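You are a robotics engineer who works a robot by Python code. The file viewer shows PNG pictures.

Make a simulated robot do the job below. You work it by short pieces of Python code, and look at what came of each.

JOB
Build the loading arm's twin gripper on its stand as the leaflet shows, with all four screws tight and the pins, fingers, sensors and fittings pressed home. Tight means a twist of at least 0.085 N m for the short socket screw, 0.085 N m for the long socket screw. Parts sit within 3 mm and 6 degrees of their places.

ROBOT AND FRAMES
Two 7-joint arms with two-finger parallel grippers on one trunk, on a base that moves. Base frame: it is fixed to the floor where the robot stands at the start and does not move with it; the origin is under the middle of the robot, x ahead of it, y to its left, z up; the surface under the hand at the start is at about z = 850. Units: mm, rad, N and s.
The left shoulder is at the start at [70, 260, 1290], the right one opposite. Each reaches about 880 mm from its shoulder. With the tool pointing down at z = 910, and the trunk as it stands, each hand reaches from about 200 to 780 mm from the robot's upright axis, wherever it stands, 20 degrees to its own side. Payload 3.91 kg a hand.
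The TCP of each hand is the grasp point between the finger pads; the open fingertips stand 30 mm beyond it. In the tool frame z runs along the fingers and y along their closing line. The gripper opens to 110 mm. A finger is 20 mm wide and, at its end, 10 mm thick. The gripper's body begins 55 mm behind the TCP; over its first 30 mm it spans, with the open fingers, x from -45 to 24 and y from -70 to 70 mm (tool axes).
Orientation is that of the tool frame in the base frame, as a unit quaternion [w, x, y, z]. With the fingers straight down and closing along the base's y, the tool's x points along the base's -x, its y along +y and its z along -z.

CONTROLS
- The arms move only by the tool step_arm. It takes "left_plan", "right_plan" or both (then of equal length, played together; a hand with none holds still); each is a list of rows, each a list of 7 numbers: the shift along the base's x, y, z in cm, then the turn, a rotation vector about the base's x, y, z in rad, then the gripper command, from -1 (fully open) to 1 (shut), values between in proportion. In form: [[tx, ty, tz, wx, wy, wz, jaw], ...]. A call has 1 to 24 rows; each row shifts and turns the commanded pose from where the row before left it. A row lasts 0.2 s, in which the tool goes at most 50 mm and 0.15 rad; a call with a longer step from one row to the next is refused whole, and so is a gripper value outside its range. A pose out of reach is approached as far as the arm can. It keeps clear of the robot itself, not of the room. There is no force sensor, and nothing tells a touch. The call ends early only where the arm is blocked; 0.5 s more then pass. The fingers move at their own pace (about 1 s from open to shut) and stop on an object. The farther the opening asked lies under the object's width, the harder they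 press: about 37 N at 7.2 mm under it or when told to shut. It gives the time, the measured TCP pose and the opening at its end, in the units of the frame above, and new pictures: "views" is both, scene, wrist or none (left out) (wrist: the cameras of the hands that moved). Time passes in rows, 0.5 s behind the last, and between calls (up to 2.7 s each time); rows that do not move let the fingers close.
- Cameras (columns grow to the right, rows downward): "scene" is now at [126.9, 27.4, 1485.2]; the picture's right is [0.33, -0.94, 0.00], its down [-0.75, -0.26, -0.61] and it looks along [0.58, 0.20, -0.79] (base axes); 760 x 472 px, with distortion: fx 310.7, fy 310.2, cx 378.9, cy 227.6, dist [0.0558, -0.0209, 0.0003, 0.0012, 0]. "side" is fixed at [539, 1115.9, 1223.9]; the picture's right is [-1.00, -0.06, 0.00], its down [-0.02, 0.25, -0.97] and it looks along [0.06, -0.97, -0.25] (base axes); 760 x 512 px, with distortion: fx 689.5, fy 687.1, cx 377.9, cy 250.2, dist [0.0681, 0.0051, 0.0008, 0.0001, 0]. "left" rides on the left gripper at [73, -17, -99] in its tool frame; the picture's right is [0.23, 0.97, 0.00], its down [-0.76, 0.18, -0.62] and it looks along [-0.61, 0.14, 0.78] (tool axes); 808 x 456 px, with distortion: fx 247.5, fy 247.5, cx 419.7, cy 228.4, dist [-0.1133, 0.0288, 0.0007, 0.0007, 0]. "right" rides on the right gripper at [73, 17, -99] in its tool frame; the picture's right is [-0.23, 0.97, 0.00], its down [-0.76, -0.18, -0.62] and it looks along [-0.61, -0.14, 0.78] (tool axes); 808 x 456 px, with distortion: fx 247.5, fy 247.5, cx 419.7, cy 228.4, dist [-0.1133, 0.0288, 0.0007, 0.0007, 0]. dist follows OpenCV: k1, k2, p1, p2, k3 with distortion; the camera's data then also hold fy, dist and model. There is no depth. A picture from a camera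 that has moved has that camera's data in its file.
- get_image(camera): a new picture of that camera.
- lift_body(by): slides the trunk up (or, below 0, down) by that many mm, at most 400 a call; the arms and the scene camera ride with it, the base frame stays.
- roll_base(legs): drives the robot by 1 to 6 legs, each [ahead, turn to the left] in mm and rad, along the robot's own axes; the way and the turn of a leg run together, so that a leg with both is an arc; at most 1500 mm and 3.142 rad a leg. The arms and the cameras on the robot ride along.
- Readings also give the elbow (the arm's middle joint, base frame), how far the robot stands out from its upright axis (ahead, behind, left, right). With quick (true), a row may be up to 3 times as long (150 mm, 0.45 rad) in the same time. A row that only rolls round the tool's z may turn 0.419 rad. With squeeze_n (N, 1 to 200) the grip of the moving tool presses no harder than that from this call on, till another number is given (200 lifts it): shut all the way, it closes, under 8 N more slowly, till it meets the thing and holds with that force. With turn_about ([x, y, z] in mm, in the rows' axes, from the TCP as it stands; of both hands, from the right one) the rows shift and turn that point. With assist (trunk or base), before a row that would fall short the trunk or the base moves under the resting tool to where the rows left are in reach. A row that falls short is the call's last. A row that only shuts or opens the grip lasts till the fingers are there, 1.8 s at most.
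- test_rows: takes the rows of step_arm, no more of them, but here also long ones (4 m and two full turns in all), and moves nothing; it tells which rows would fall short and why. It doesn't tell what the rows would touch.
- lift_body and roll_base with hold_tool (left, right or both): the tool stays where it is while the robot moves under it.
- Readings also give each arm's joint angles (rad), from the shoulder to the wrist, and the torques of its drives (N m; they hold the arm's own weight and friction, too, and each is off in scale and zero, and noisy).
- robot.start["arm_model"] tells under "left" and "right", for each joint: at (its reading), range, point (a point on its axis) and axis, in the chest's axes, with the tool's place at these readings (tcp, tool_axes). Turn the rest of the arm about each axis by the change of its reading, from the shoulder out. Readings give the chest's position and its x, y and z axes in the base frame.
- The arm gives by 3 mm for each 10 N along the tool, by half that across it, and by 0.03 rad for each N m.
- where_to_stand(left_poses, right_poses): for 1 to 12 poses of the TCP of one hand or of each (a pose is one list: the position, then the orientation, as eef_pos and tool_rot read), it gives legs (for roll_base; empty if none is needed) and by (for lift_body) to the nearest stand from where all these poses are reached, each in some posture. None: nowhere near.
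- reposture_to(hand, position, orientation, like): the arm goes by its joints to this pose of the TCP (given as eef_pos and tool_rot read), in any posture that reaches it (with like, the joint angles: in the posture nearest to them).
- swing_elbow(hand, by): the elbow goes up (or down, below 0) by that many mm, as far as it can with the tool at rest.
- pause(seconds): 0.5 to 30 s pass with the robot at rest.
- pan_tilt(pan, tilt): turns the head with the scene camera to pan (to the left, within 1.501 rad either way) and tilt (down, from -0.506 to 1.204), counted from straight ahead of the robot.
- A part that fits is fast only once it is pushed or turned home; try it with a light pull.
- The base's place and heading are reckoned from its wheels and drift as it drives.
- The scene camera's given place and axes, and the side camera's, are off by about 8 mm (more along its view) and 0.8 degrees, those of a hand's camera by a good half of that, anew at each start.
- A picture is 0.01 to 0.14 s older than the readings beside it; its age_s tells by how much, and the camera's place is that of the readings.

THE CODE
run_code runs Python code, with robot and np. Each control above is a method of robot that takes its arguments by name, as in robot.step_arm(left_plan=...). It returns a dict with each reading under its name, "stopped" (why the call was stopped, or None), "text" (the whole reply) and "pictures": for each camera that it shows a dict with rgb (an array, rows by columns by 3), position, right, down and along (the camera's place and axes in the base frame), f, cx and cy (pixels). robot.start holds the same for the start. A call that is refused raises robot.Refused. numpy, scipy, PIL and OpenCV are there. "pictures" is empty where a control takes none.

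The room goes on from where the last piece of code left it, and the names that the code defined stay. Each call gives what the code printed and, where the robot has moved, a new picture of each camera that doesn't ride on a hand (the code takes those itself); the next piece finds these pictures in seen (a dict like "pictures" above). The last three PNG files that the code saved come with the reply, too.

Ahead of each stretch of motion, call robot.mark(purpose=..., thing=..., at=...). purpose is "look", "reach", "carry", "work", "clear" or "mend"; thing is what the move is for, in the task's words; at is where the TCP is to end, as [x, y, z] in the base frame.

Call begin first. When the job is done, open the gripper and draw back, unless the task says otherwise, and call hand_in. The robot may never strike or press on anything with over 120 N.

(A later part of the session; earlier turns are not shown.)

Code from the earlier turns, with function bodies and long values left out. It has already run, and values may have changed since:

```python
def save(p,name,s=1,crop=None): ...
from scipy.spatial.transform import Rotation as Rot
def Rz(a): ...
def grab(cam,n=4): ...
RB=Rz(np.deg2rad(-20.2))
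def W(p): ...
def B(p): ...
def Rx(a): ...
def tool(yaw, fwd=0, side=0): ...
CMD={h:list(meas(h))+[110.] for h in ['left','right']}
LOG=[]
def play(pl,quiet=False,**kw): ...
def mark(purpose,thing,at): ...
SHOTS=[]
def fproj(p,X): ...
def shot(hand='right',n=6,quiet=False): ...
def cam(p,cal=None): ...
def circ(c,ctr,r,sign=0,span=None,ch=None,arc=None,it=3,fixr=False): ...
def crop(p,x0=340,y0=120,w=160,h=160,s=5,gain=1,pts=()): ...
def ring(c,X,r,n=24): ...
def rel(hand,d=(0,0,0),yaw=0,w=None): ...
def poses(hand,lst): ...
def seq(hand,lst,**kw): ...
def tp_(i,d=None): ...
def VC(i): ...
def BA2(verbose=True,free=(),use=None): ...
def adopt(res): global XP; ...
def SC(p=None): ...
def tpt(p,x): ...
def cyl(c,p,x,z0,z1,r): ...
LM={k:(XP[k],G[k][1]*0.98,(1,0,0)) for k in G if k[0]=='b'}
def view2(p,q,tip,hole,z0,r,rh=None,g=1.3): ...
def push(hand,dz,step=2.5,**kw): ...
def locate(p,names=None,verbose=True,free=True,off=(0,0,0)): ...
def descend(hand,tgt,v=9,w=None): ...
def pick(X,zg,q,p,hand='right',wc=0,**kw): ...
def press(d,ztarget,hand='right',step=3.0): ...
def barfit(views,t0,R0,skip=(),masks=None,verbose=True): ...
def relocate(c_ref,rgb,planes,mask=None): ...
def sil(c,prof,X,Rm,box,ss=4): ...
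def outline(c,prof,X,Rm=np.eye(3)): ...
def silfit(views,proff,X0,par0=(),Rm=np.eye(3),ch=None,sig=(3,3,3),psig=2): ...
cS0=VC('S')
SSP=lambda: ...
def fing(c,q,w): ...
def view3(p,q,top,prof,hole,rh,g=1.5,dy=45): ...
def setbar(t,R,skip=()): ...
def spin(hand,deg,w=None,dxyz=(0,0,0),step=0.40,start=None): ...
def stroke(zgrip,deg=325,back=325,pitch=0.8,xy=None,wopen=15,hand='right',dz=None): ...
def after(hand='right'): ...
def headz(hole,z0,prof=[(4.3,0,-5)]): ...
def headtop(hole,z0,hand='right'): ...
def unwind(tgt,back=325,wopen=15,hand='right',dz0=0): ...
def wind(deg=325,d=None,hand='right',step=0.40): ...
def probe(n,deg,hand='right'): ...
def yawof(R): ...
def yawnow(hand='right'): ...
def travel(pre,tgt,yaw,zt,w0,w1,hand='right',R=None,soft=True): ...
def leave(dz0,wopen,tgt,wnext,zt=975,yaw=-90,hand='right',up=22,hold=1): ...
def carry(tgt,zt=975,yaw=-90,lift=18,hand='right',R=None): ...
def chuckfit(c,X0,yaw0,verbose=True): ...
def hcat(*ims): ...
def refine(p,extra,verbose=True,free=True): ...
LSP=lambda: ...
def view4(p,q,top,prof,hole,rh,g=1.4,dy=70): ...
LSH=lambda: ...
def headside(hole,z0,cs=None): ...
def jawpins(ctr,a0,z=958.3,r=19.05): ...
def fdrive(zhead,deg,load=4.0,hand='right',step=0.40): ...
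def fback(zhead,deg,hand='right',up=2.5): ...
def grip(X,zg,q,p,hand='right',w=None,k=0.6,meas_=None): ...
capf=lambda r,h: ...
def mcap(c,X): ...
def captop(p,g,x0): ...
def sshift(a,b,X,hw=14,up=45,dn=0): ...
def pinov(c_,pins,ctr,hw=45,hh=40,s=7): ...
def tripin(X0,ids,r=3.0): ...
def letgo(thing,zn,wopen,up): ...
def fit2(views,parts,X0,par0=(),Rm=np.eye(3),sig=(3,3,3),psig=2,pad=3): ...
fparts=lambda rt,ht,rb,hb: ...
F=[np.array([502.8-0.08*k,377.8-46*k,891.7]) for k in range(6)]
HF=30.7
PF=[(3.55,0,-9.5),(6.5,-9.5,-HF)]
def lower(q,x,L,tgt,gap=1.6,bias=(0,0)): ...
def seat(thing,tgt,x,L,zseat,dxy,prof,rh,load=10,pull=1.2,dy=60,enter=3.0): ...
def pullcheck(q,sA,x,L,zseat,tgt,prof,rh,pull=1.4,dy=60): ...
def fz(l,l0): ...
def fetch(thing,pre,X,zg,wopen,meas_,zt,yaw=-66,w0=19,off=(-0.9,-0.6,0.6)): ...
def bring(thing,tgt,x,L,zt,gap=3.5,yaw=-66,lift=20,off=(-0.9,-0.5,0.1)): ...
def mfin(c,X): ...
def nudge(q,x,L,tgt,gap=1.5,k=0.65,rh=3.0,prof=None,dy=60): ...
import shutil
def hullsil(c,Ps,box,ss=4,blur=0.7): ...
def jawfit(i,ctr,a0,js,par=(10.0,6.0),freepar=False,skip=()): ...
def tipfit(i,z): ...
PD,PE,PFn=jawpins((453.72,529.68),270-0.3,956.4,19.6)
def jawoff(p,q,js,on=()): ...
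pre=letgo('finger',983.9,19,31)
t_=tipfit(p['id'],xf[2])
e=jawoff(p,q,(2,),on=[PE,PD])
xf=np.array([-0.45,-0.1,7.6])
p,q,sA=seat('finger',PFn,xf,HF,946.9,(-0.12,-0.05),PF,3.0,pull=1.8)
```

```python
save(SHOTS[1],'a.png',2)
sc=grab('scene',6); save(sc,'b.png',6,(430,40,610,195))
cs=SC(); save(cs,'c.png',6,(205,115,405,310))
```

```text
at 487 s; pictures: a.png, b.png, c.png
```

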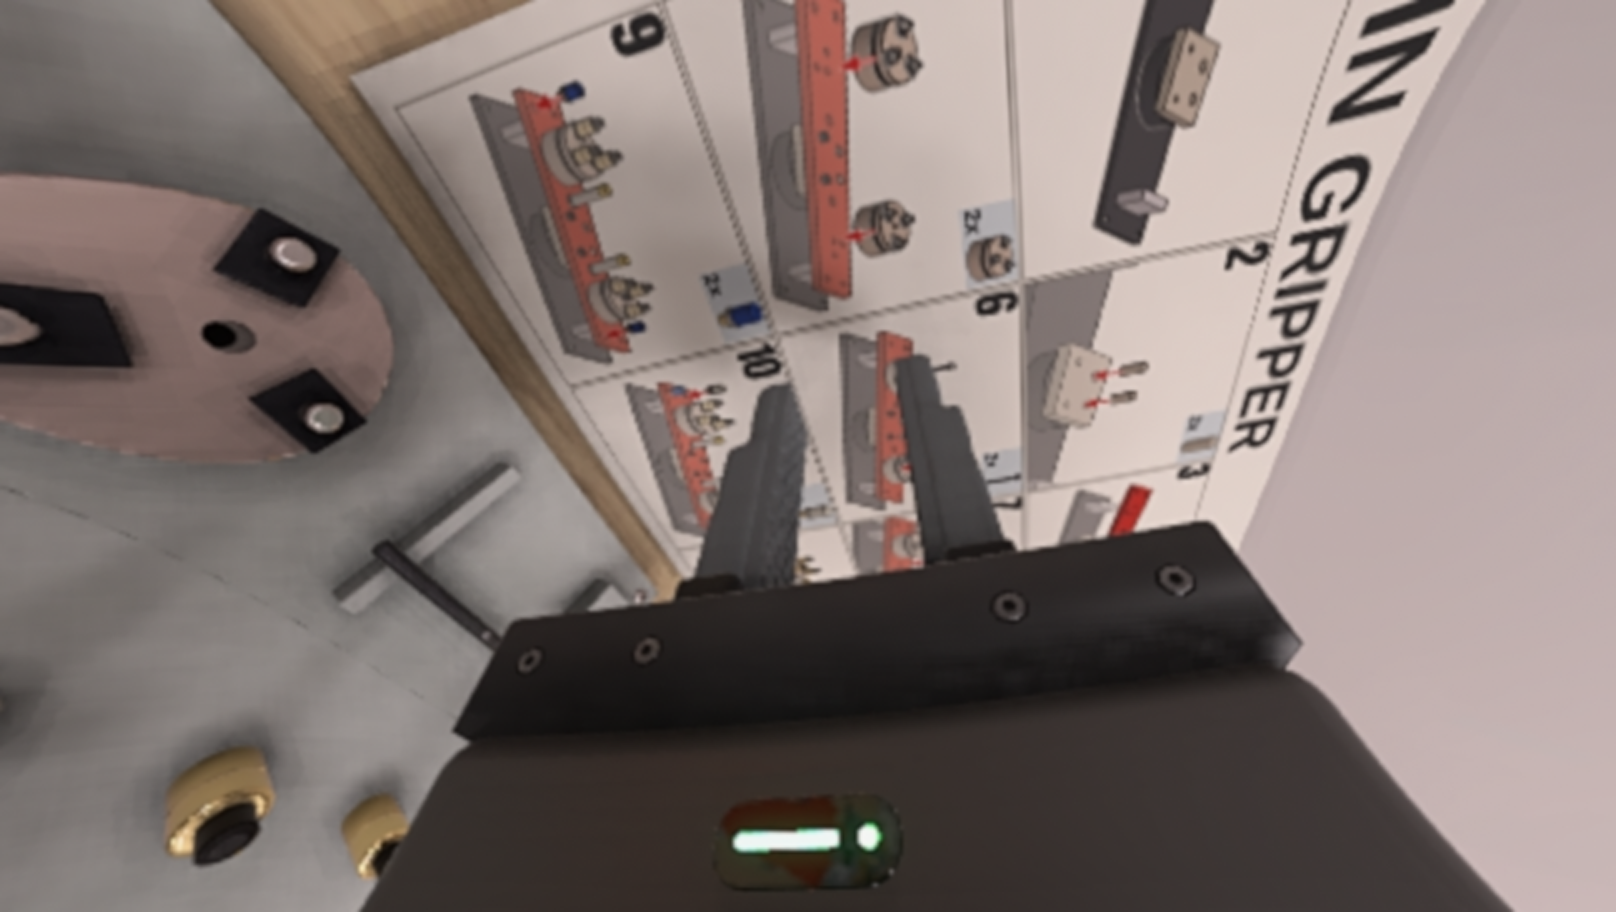

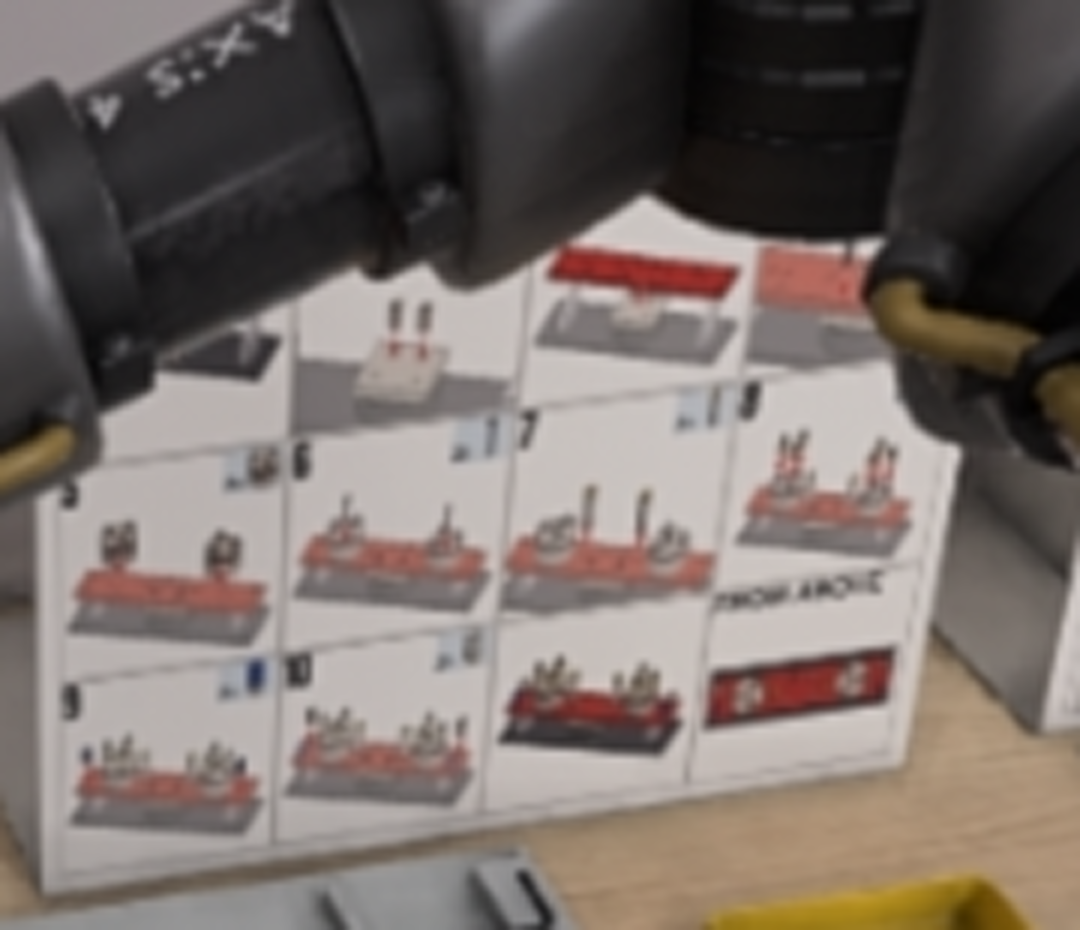

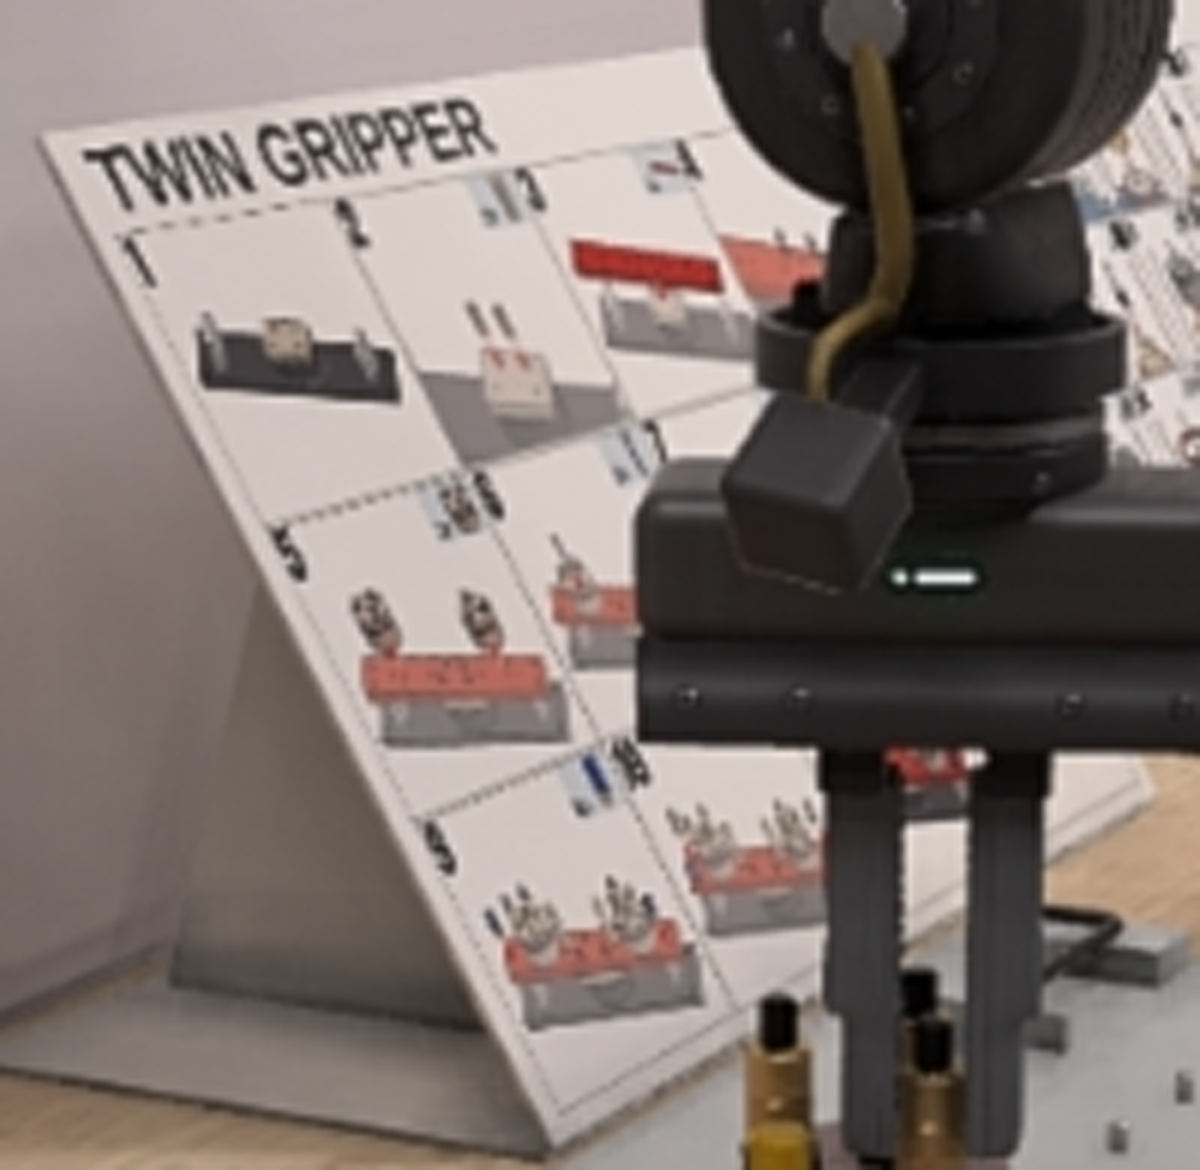

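```python
im=np.ascontiguousarray(np.rot90(SHOTS[2]['rgb'])); save(im,'a.png',2)
im=np.ascontiguousarray(np.rot90(SHOTS[1]['rgb'][20:290,220:400])); save(im,'b.png',5)
```

```text
at 487 s; pictures: a.png, b.png
```

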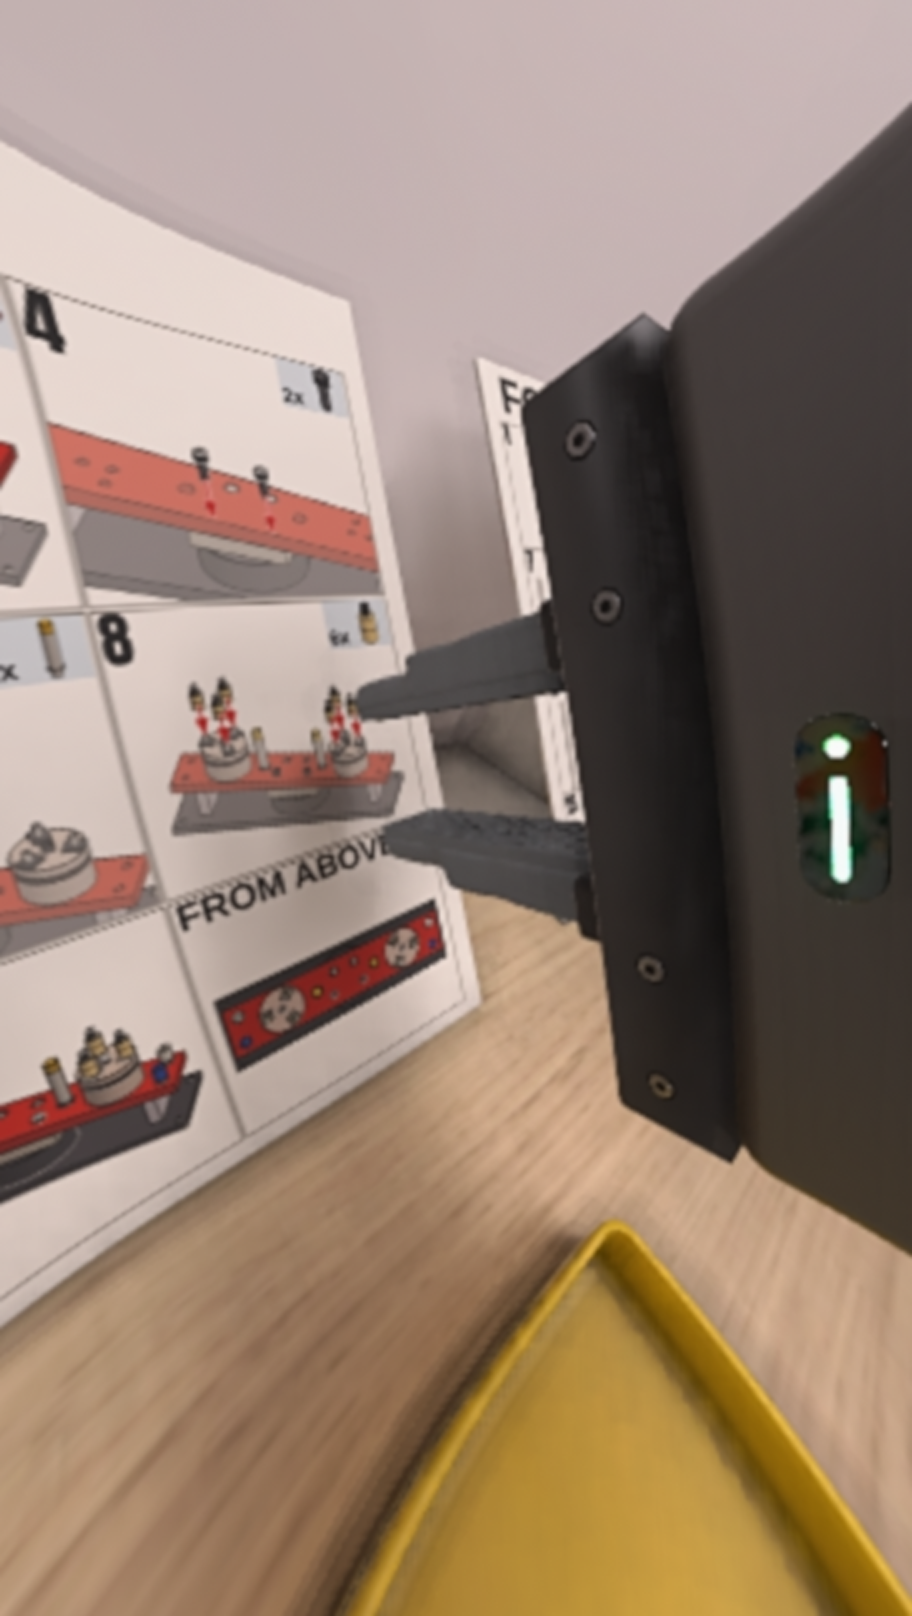

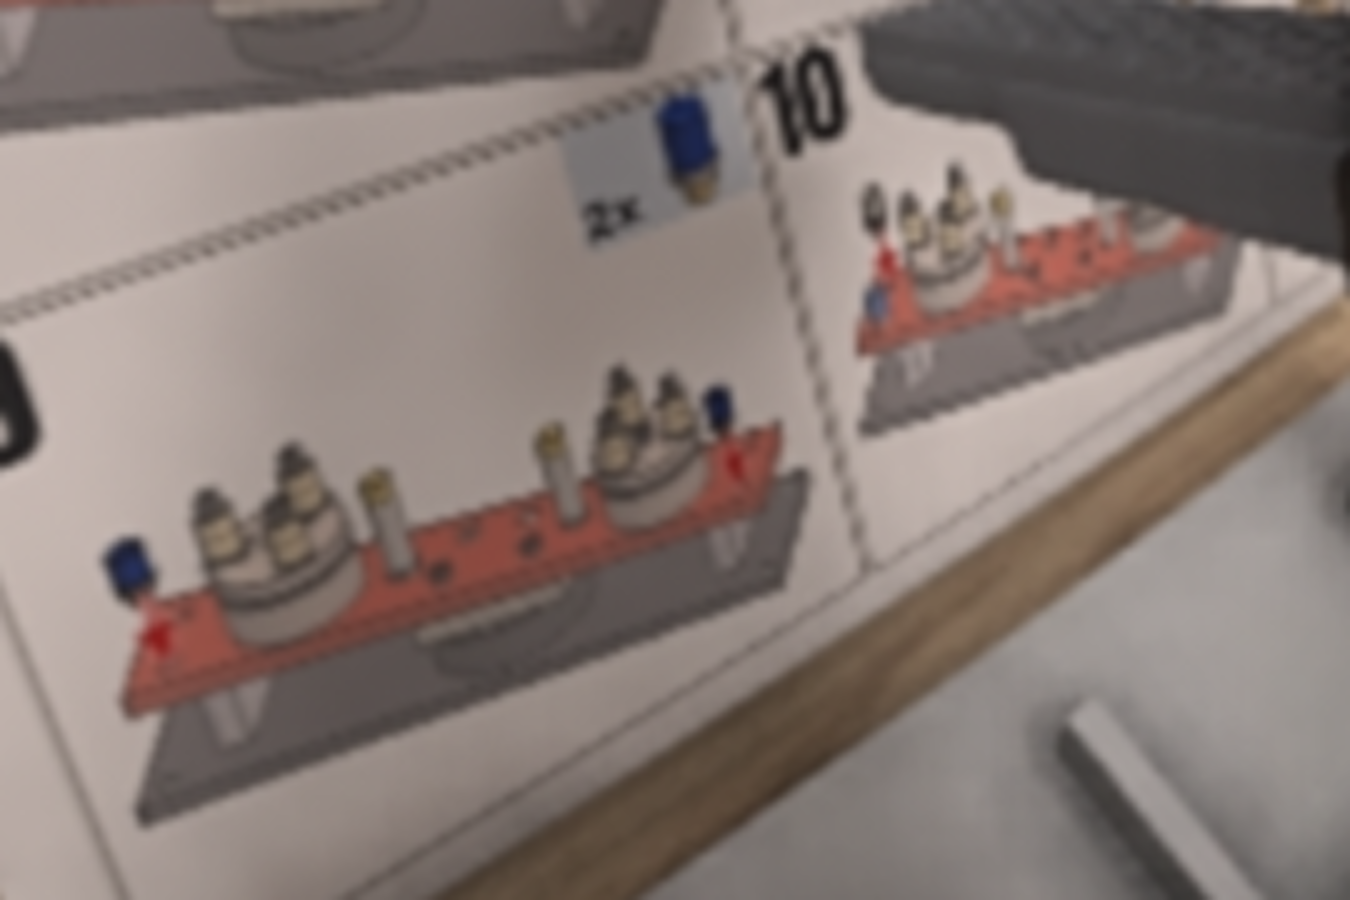

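```python
G=[np.array([407.65-0.07*k,377.75-46*k,881.6]) for k in range(4)]
def mfit(c,X):
    a=circ(c,X,1.6,sign=1,span=1.0); b=circ(c,X,6.1,sign=0,span=1.2,ch=(1,0,0),arc=(195,345),fixr=True)
    print('  bore',a,'rim',b); return a[0] if np.linalg.norm(a[0]-X)<1.2 else X
LM.pop('blue1')
pre=letgo('finger',983.0,19,32)
mark('reach','blue fitting',(*G[0][:2],898))
travel(pre,np.array([*G[0][:2],898])-(-0.6,-0.6,0.6),-80,1016,19,21)
p=shot(quiet=True); q=locate(p); c=cam(q); X=mfit(c,G[0])
PG=[(6.15,0,-17),(6.6,-17,-21)]
save(crop(p,380,140,90,110,8,1.3,outline(c,PG,X)+[ring(c,X,1.6,10)]),'a.png')
cs=SC(); u=fproj(cs,G[1]); save(hcat(crop(cs,int(u[0])-28,int(u[1])-28,60,62,11,1.2),crop(cS0,int(u[0])-28,int(u[1])-28,60,62,11,1.2,sum([outline(cs,PG,x) for x in G],[]))),'b.png')
```

```text
right B=[405.26 377.56 897.5 ] err=[-2.99 -0.79  0.1 ] rot=[-3.73 -2.47  1.06] w=21.0 q=[ 1.59  0.61 -2.15  2.04 -1.05 -0.23 -1.91]
  true [406.01 377.39 897.05] true-cmd [-2.24 -0.96 -0.35] corr [-0.23  0.81  0.16 -0.49  0.78  0.84] n 5 ['white1', 't_ss1', 't_d1', 't_d2', 't_d4'] rms 0.12
  bore (array([407.92, 377.27, 881.6 ]), np.float64(1.649130995258786), np.float64(0.1174525921144506)) rim (array([407.99, 377.73, 881.6 ]), np.float64(6.100105038103232), np.float64(0.0865253482261411))
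at 491 s; pictures: scene, side, a.png, b.png
```

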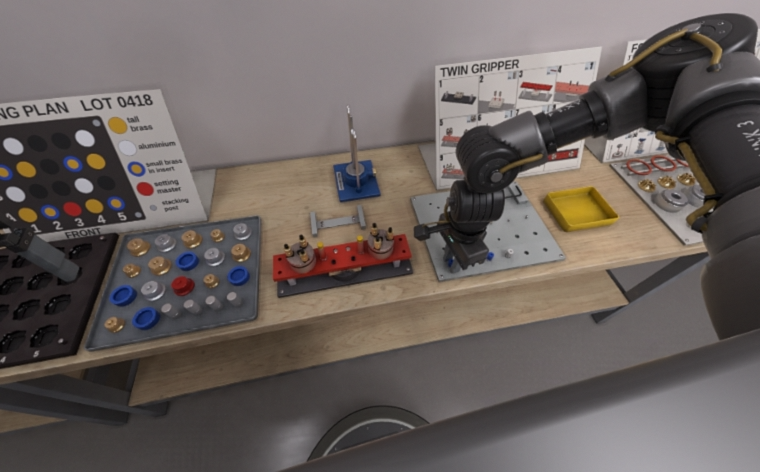

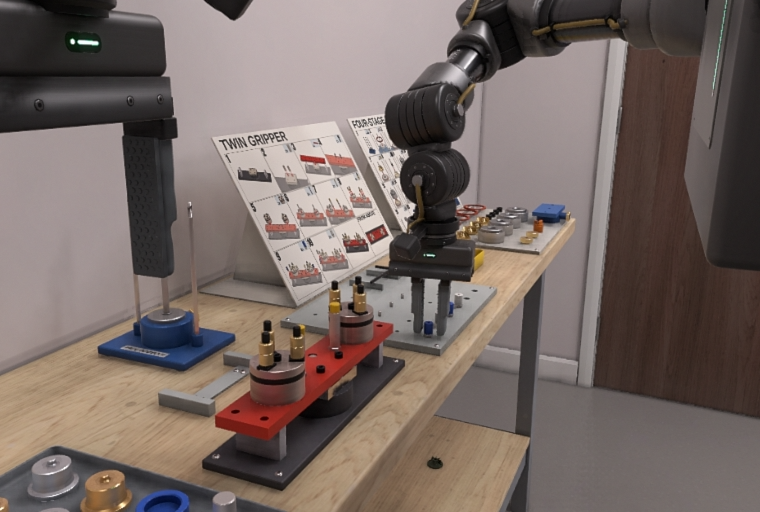

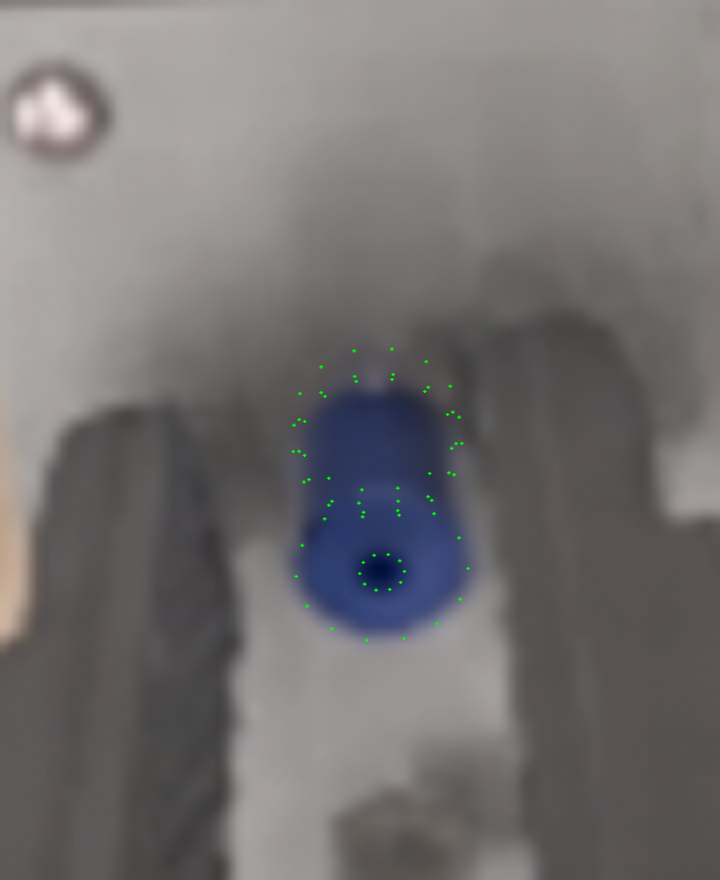

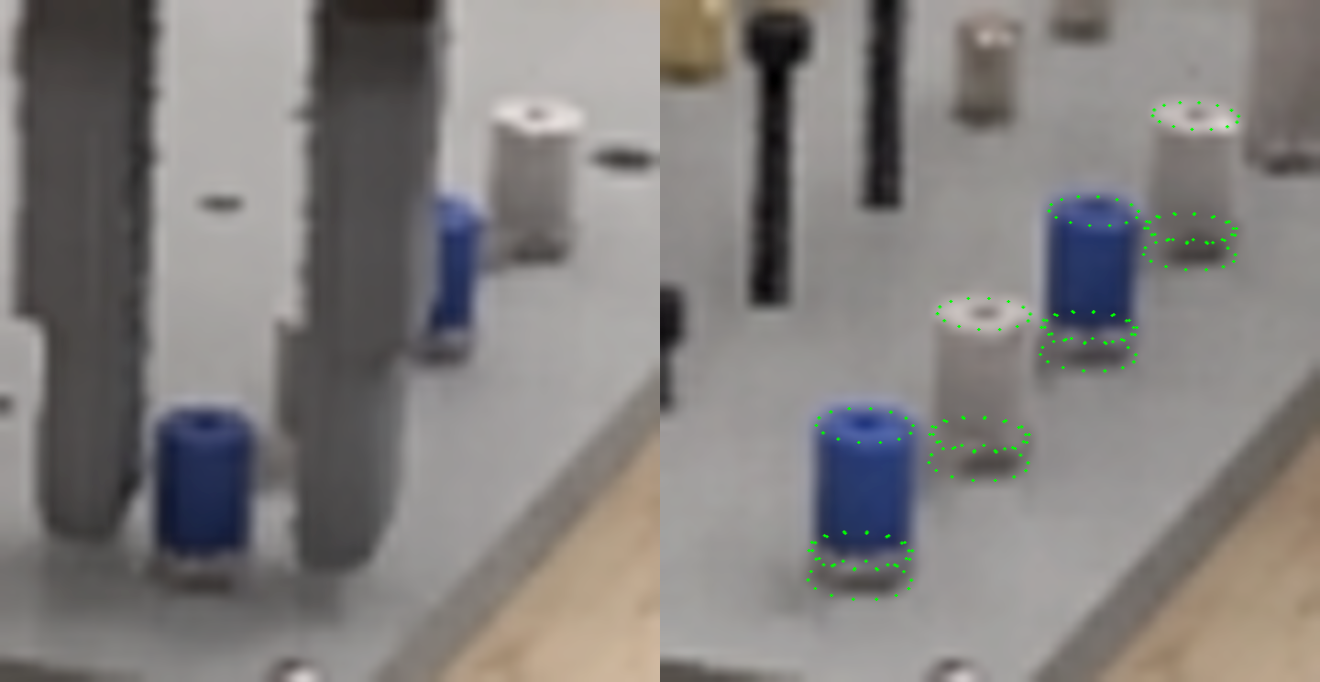

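```python
def travel(pre,tgt,yaw,zt,w0,w1,hand='right',R=None,soft=True,a0=45,a1=45):
    """after the rows in pre, rise to zt, cross and sink to tgt, turning evenly to yaw"""
    keep=CMD[hand]
    if pre: CMD[hand]=list(pre[-1])
    T0=B(CMD[hand][0]); R0=CMD[hand][1]; tgt=np.array(tgt,float); y0=yawnow(hand); dy=np.deg2rad(yaw-y0); R1=tool(yaw) if R is None else R
    dxy=np.r_[(tgt-T0)[:2],0]; L=np.linalg.norm(dxy); e=dxy/max(L,1e-6); zt=max(zt,T0[2],tgt[2]); P_=[T0]
    if zt-T0[2]>15: P_.append(np.r_[T0[:2]+e[:2]*2,T0[2]+(zt-T0[2])*0.7])
    P_+=[np.r_[T0[:2]+e[:2]*min(a0,L/2.5),zt],np.r_[tgt[:2]-e[:2]*min(a1,L/2.5),zt]]
    if zt-tgt[2]>15: P_.append(np.r_[tgt[:2]-e[:2]*2,tgt[2]+(zt-tgt[2])*0.65])
    P_=np.array(P_+[tgt]); s=np.r_[0,np.cumsum(np.linalg.norm(np.diff(P_,axis=0),axis=1)+1e-6)]
    fix=Rot.from_matrix(R1@(Rz(dy)@R0).T).as_rotvec()
    N=int(np.ceil(max(s[-1]/40,(abs(dy)+np.linalg.norm(fix))/0.14)+1)); tt=np.arange(1,N+1.); f=(tt-0.5)/(N-1); f[-1]=1
    if soft: f=np.r_[f[:-1],1-0.12/(N-1),1]
    pl=[(W([np.interp(x*s[-1],s,P_[:,j]) for j in range(3)]),Rot.from_rotvec(fix*x).as_matrix()@Rz(dy*x)@R0,w0 if x<0.2 else w1) for x in f]
    CMD[hand]=keep
    return play({hand:pre+pl})
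def boretool(p,g,X):
    c=cam(g); a=circ(c,X,1.6,sign=1,span=1.0); return (a[0]-g['Tb'])@g['Rb']
def bringfit(thing,tgt,x,L,zt,gap,yaw=-80,off=(-0.6,-0.9,0.4),a1=20):
    R=RB.T@tool(yaw); T=tgt+[0,0,gap]-R@(x+[0,0,L])-np.array(off); mark('carry',thing,T-[0,0,gap+6])
    T0=B(CMD['right'][0]); travel(poses('right',[(T0+[0,0,16*s],None,0) for s in (0.25,0.6,1)]),T,yaw,zt,0,0,a1=a1)
    p=shot(quiet=True); q=locate(p); print('  offset',tpt(q,x+[0,0,L])-tgt); return p,q
X=np.array([407.9,377.55,881.6]); d=np.array([X[0],X[1],898])-q['Tb']
seq('right',[rel('right',d*[0.65,0.8,0.6]),(None,None,0)],quiet=True)
p=shot(quiet=True); g=locate(p,free=False); xg=boretool(p,g,X); print('part in tool',xg,(X-g['Tb'])@g['Rb'],'w',p['w'])
assert 10.8<p['w']<13
save(crop(p,380,140,90,110,8,1.3,outline(cam(g),PG,tpt(g,xg))),'b.png')
LN,LF,RN,RF=[np.array([*LM[k][0]]) for k in ('m_ln','m_lf','m_rn','m_rf')]
xg[1]=-0.1; LG=28.0
p,q=bringfit('blue fitting',LN,xg,LG,1040,gap=7)
PG=[(6.15,0,-15.3),(6.2,-15.3,-18.5),(3.8,-18.5,-LG)]
save(view4(p,q,xg,PG,LN,4.0,dy=60),'a.png'); save(p,'c.png')
```

```text
true [407.39 377.14 896.97] true-cmd [-2.08 -1.34 -1.  ] corr [-0.71  0.69  0.4   0.33  0.67  0.83] n 5 ['t_ss1', 't_ss2', 't_d1', 't_d2', 't_d4'] rms 0.14
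part in tool [ 0.11 -0.18 15.37] [ 0.36  0.5  15.37] w 11.7
right B=[437.64 744.51 956.4 ] err=[-0.35 -1.2  -1.37] rot=[-1.73  1.   -1.76] w=11.6 q=[ 1.67 -0.34 -2.03  1.26 -1.13  0.24 -1.63]
  true [437.12 745.02 957.14] true-cmd [-0.88 -0.69 -0.63] corr [ 0.42  0.4   0.77 -0.04  0.05 -0.03] n 1 ['m_lf'] rms 0.01
  offset [-0.4   0.24  5.97]
at 496 s; pictures: scene, side, b.png, a.png, c.png
```

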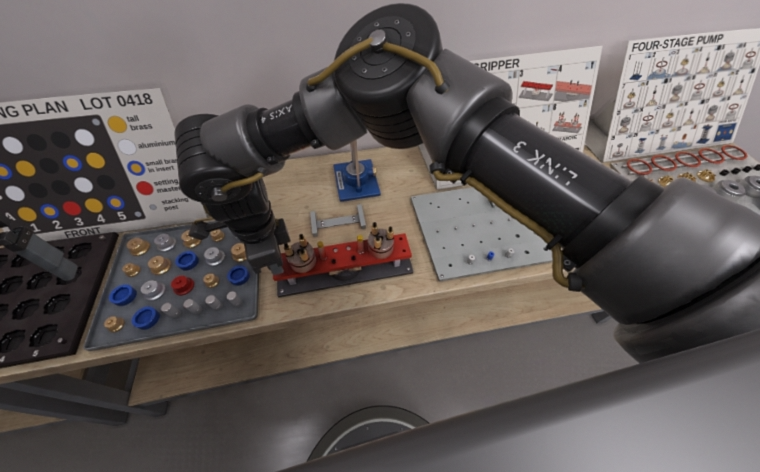

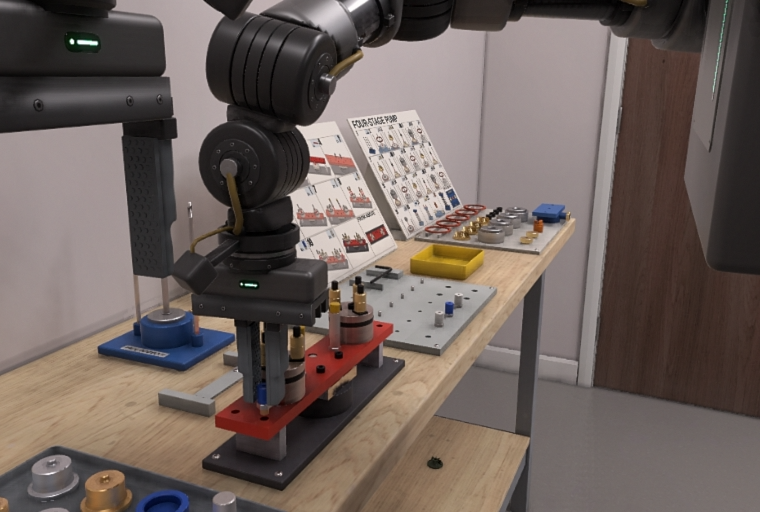

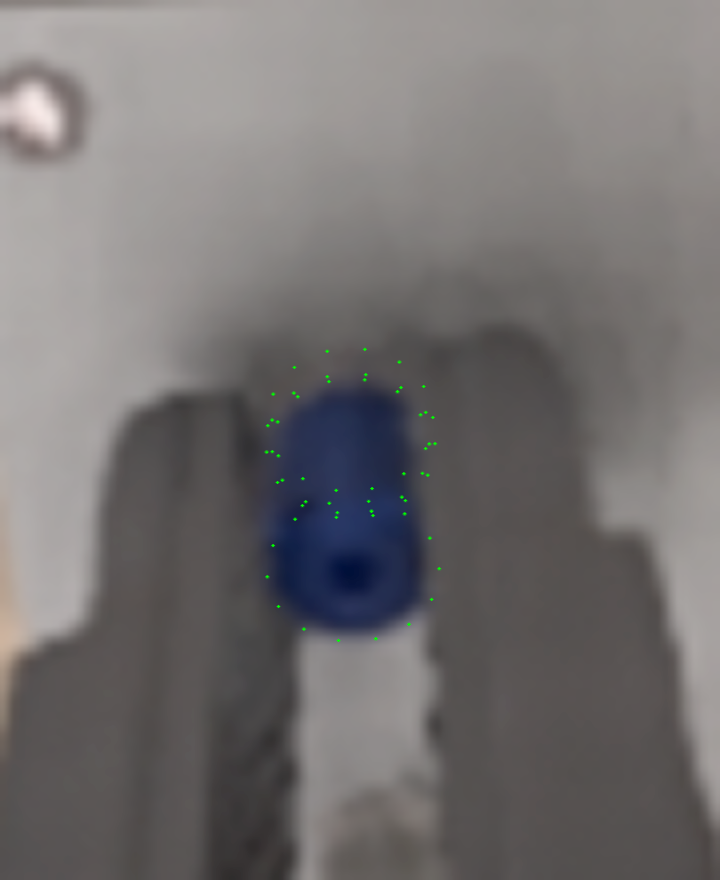

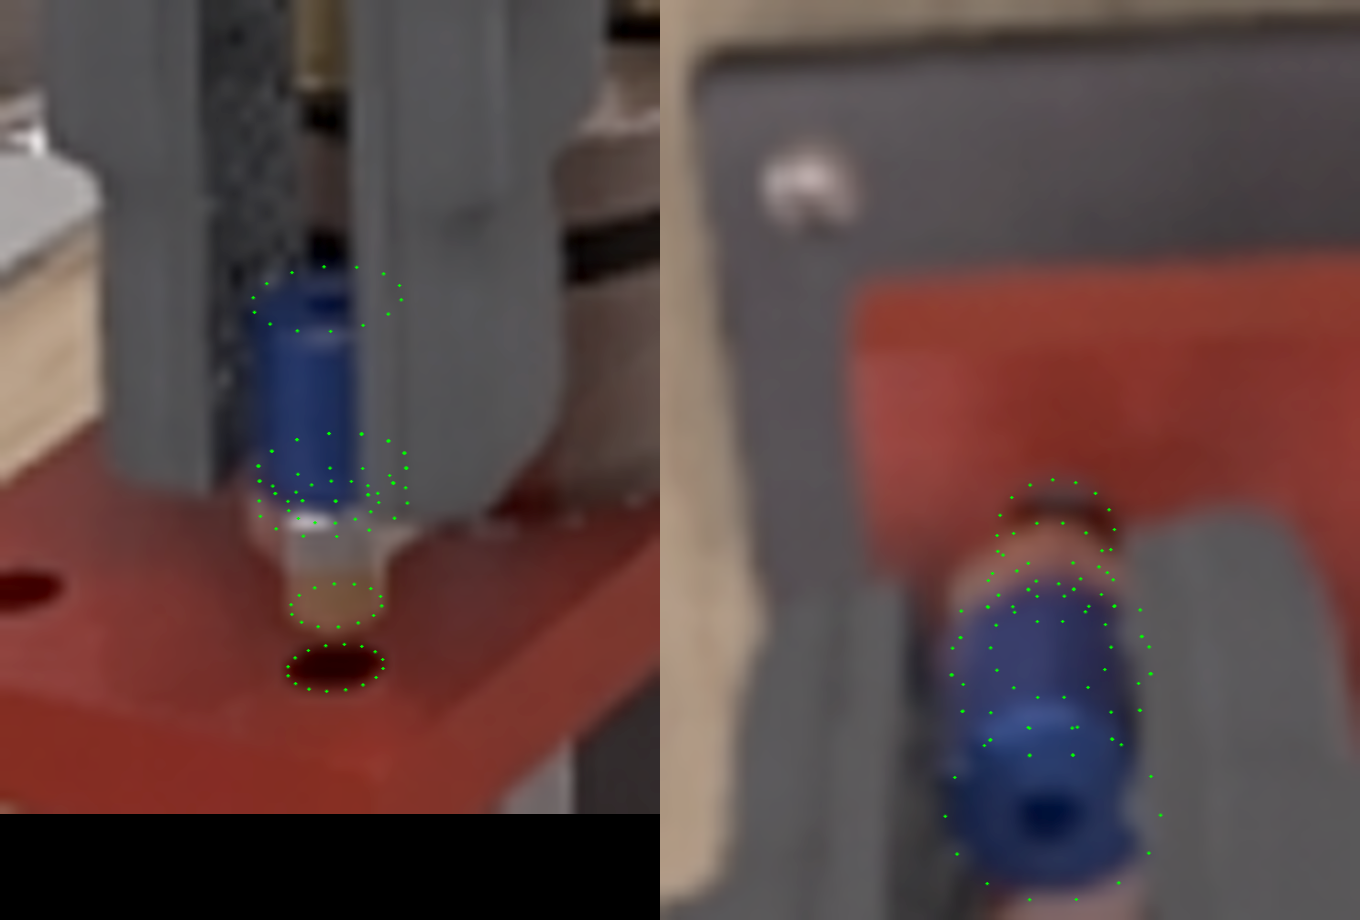

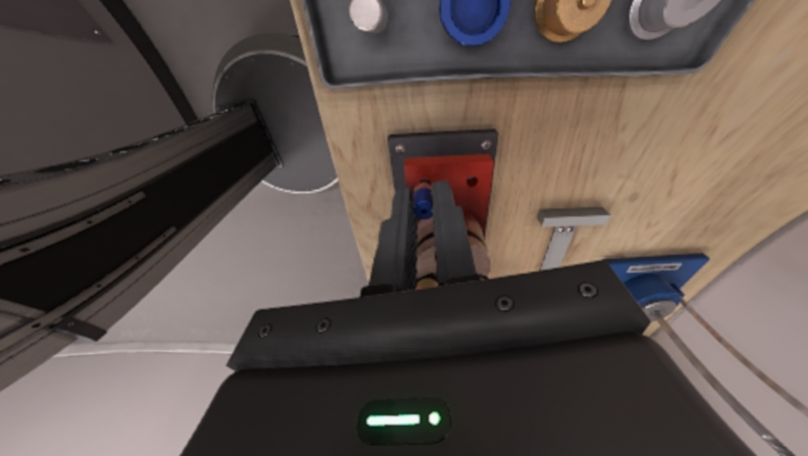

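```python
LG=28.2; PG=[(6.1,0,-15.3),(6.4,-15.3,-21),(3.9,-21,-LG)]
LM.pop('m_ln')
p,q=nudge(q,xg,LG,LN,gap=1.6,k=0.55,rh=4.0,prof=PG); shutil.copy('a.png','c.png')
d=(LN-tpt(q,xg+[0,0,LG]))[:2]
if np.linalg.norm(d)<0.6: p,q,sA=seat('blue fitting',LN,xg,21.0,907.8,0.55*d,PG,4.0,pull=1.5,enter=2.5)
```

```text
true [436.88 745.5  953.73] true-cmd [-1.33 -0.07  0.13] corr [ 0.76 -0.72  0.17 -0.07  0.04 -0.05] n 1 ['m_lf'] rms 0.01
  offset [-0.66  0.73  2.37]
at 496 s; pictures: scene, side, a.png, c.png
```

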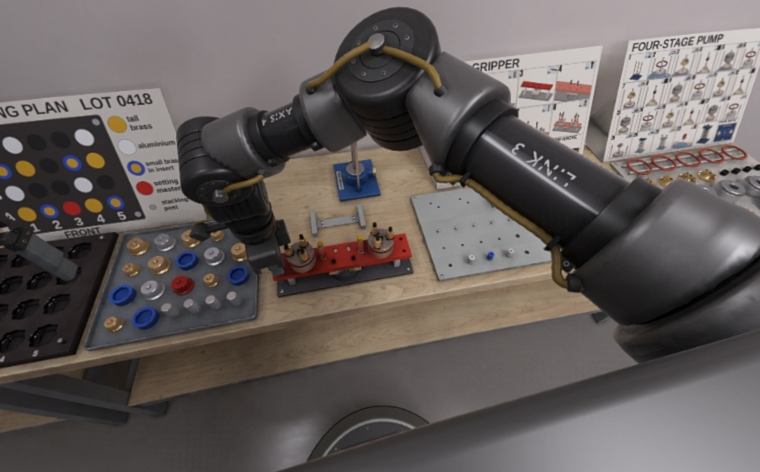

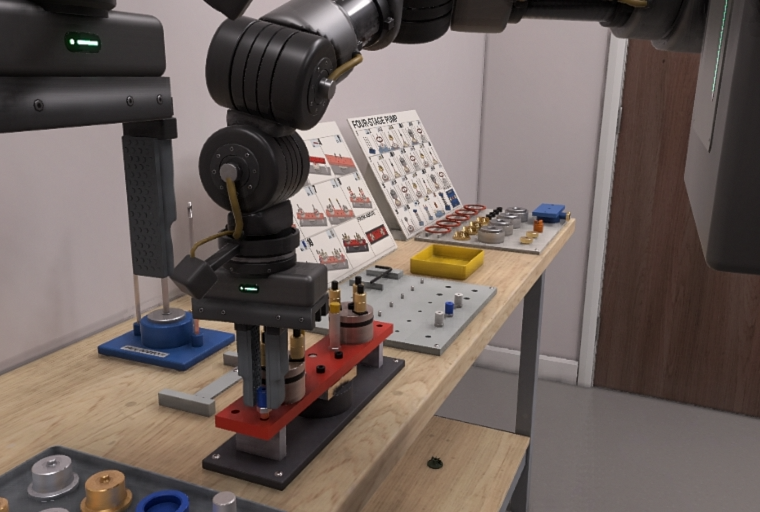

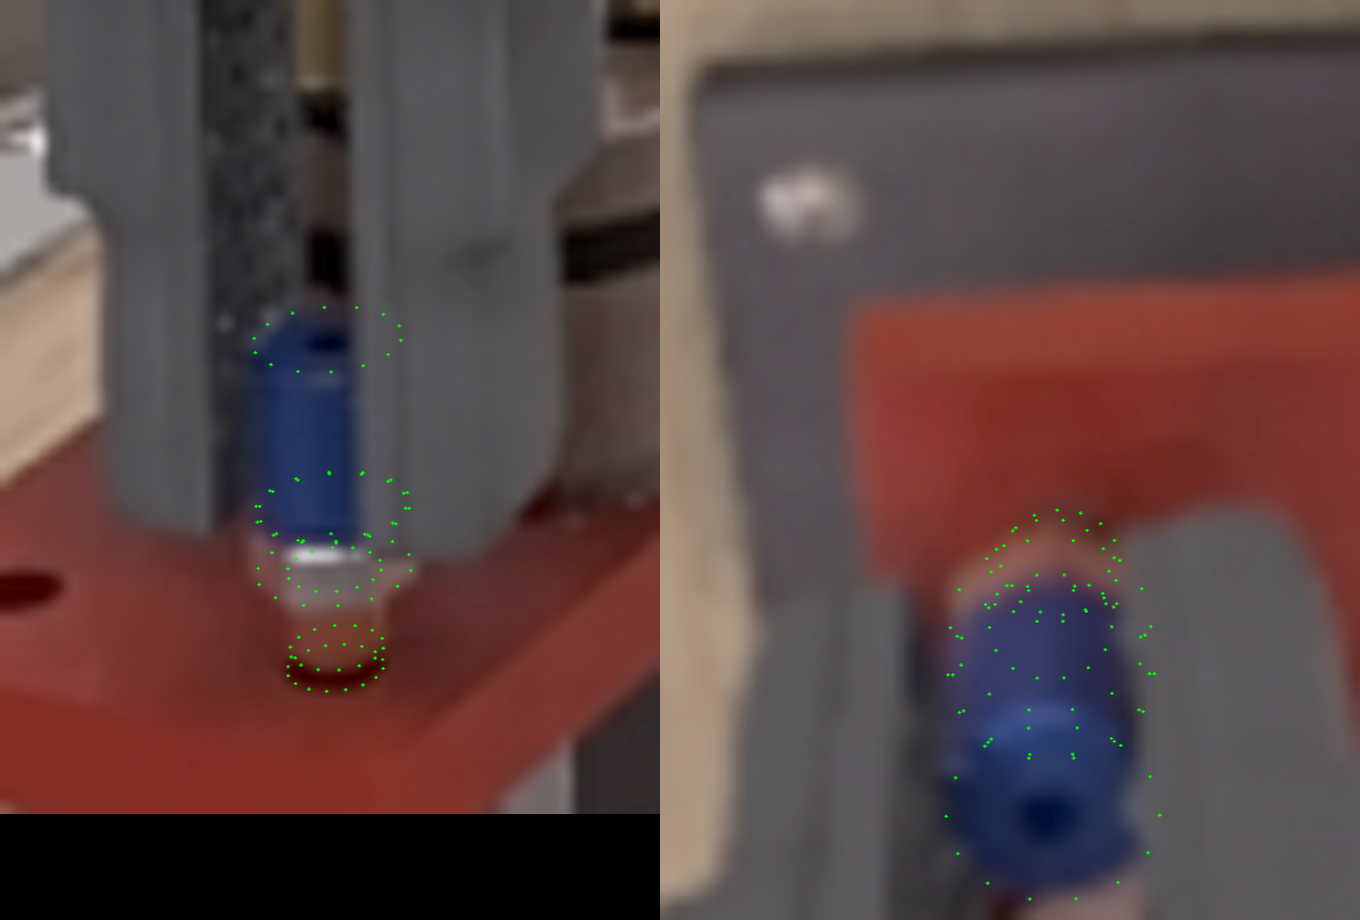

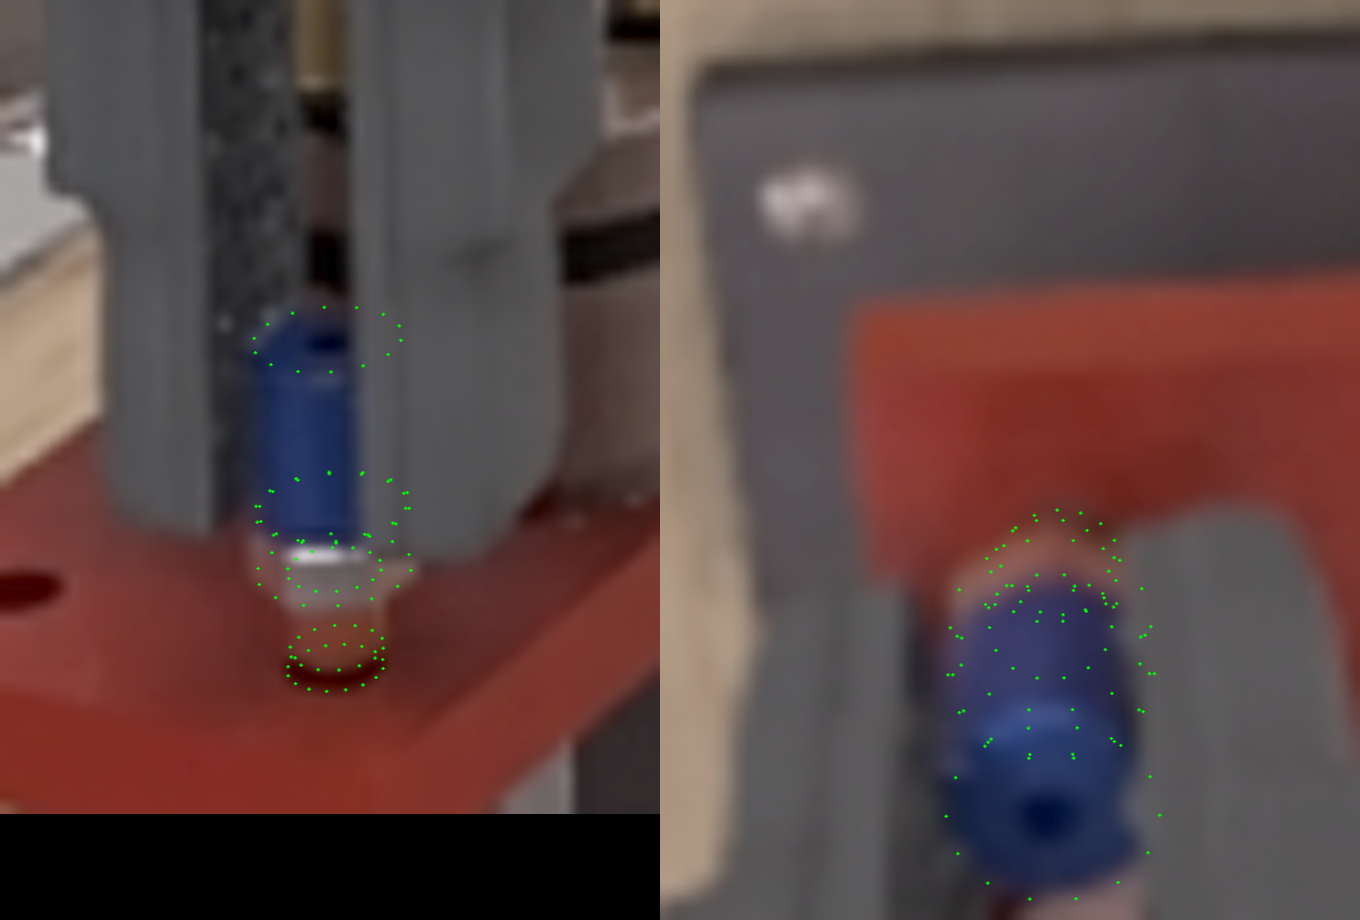

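```python
p,q,sA=seat('blue fitting',LN,xg,21.0,907.8,(0.4,-0.5),PG,4.0,pull=1.7,enter=2.5)
```

```text
entered: read z - cmd 1.2
true [437.41 744.94 943.43] cmd [438.61 745.07 933.77] rotlag [ 3.17 -1.2   2.4 ] tq [13.49, 1.88, 4.27, -0.47, -0.21, -0.27, -0.25] w 11.6 q7 -1.646
  gap -0.74 lateral [0.06 0.25]
true [437.8 744.2 941.6] cmd [438.61 745.07 945.13] rotlag [-0.97  4.57 -1.01] tq [25.09, 2.67, 9.09, -1.75, 0.13, -0.48, -0.23] w 11.4 q7 -1.641
  gap -2.57 hand moved [-0.84 -0.37]
at 499 s; pictures: scene, side, a.png, b.png
```

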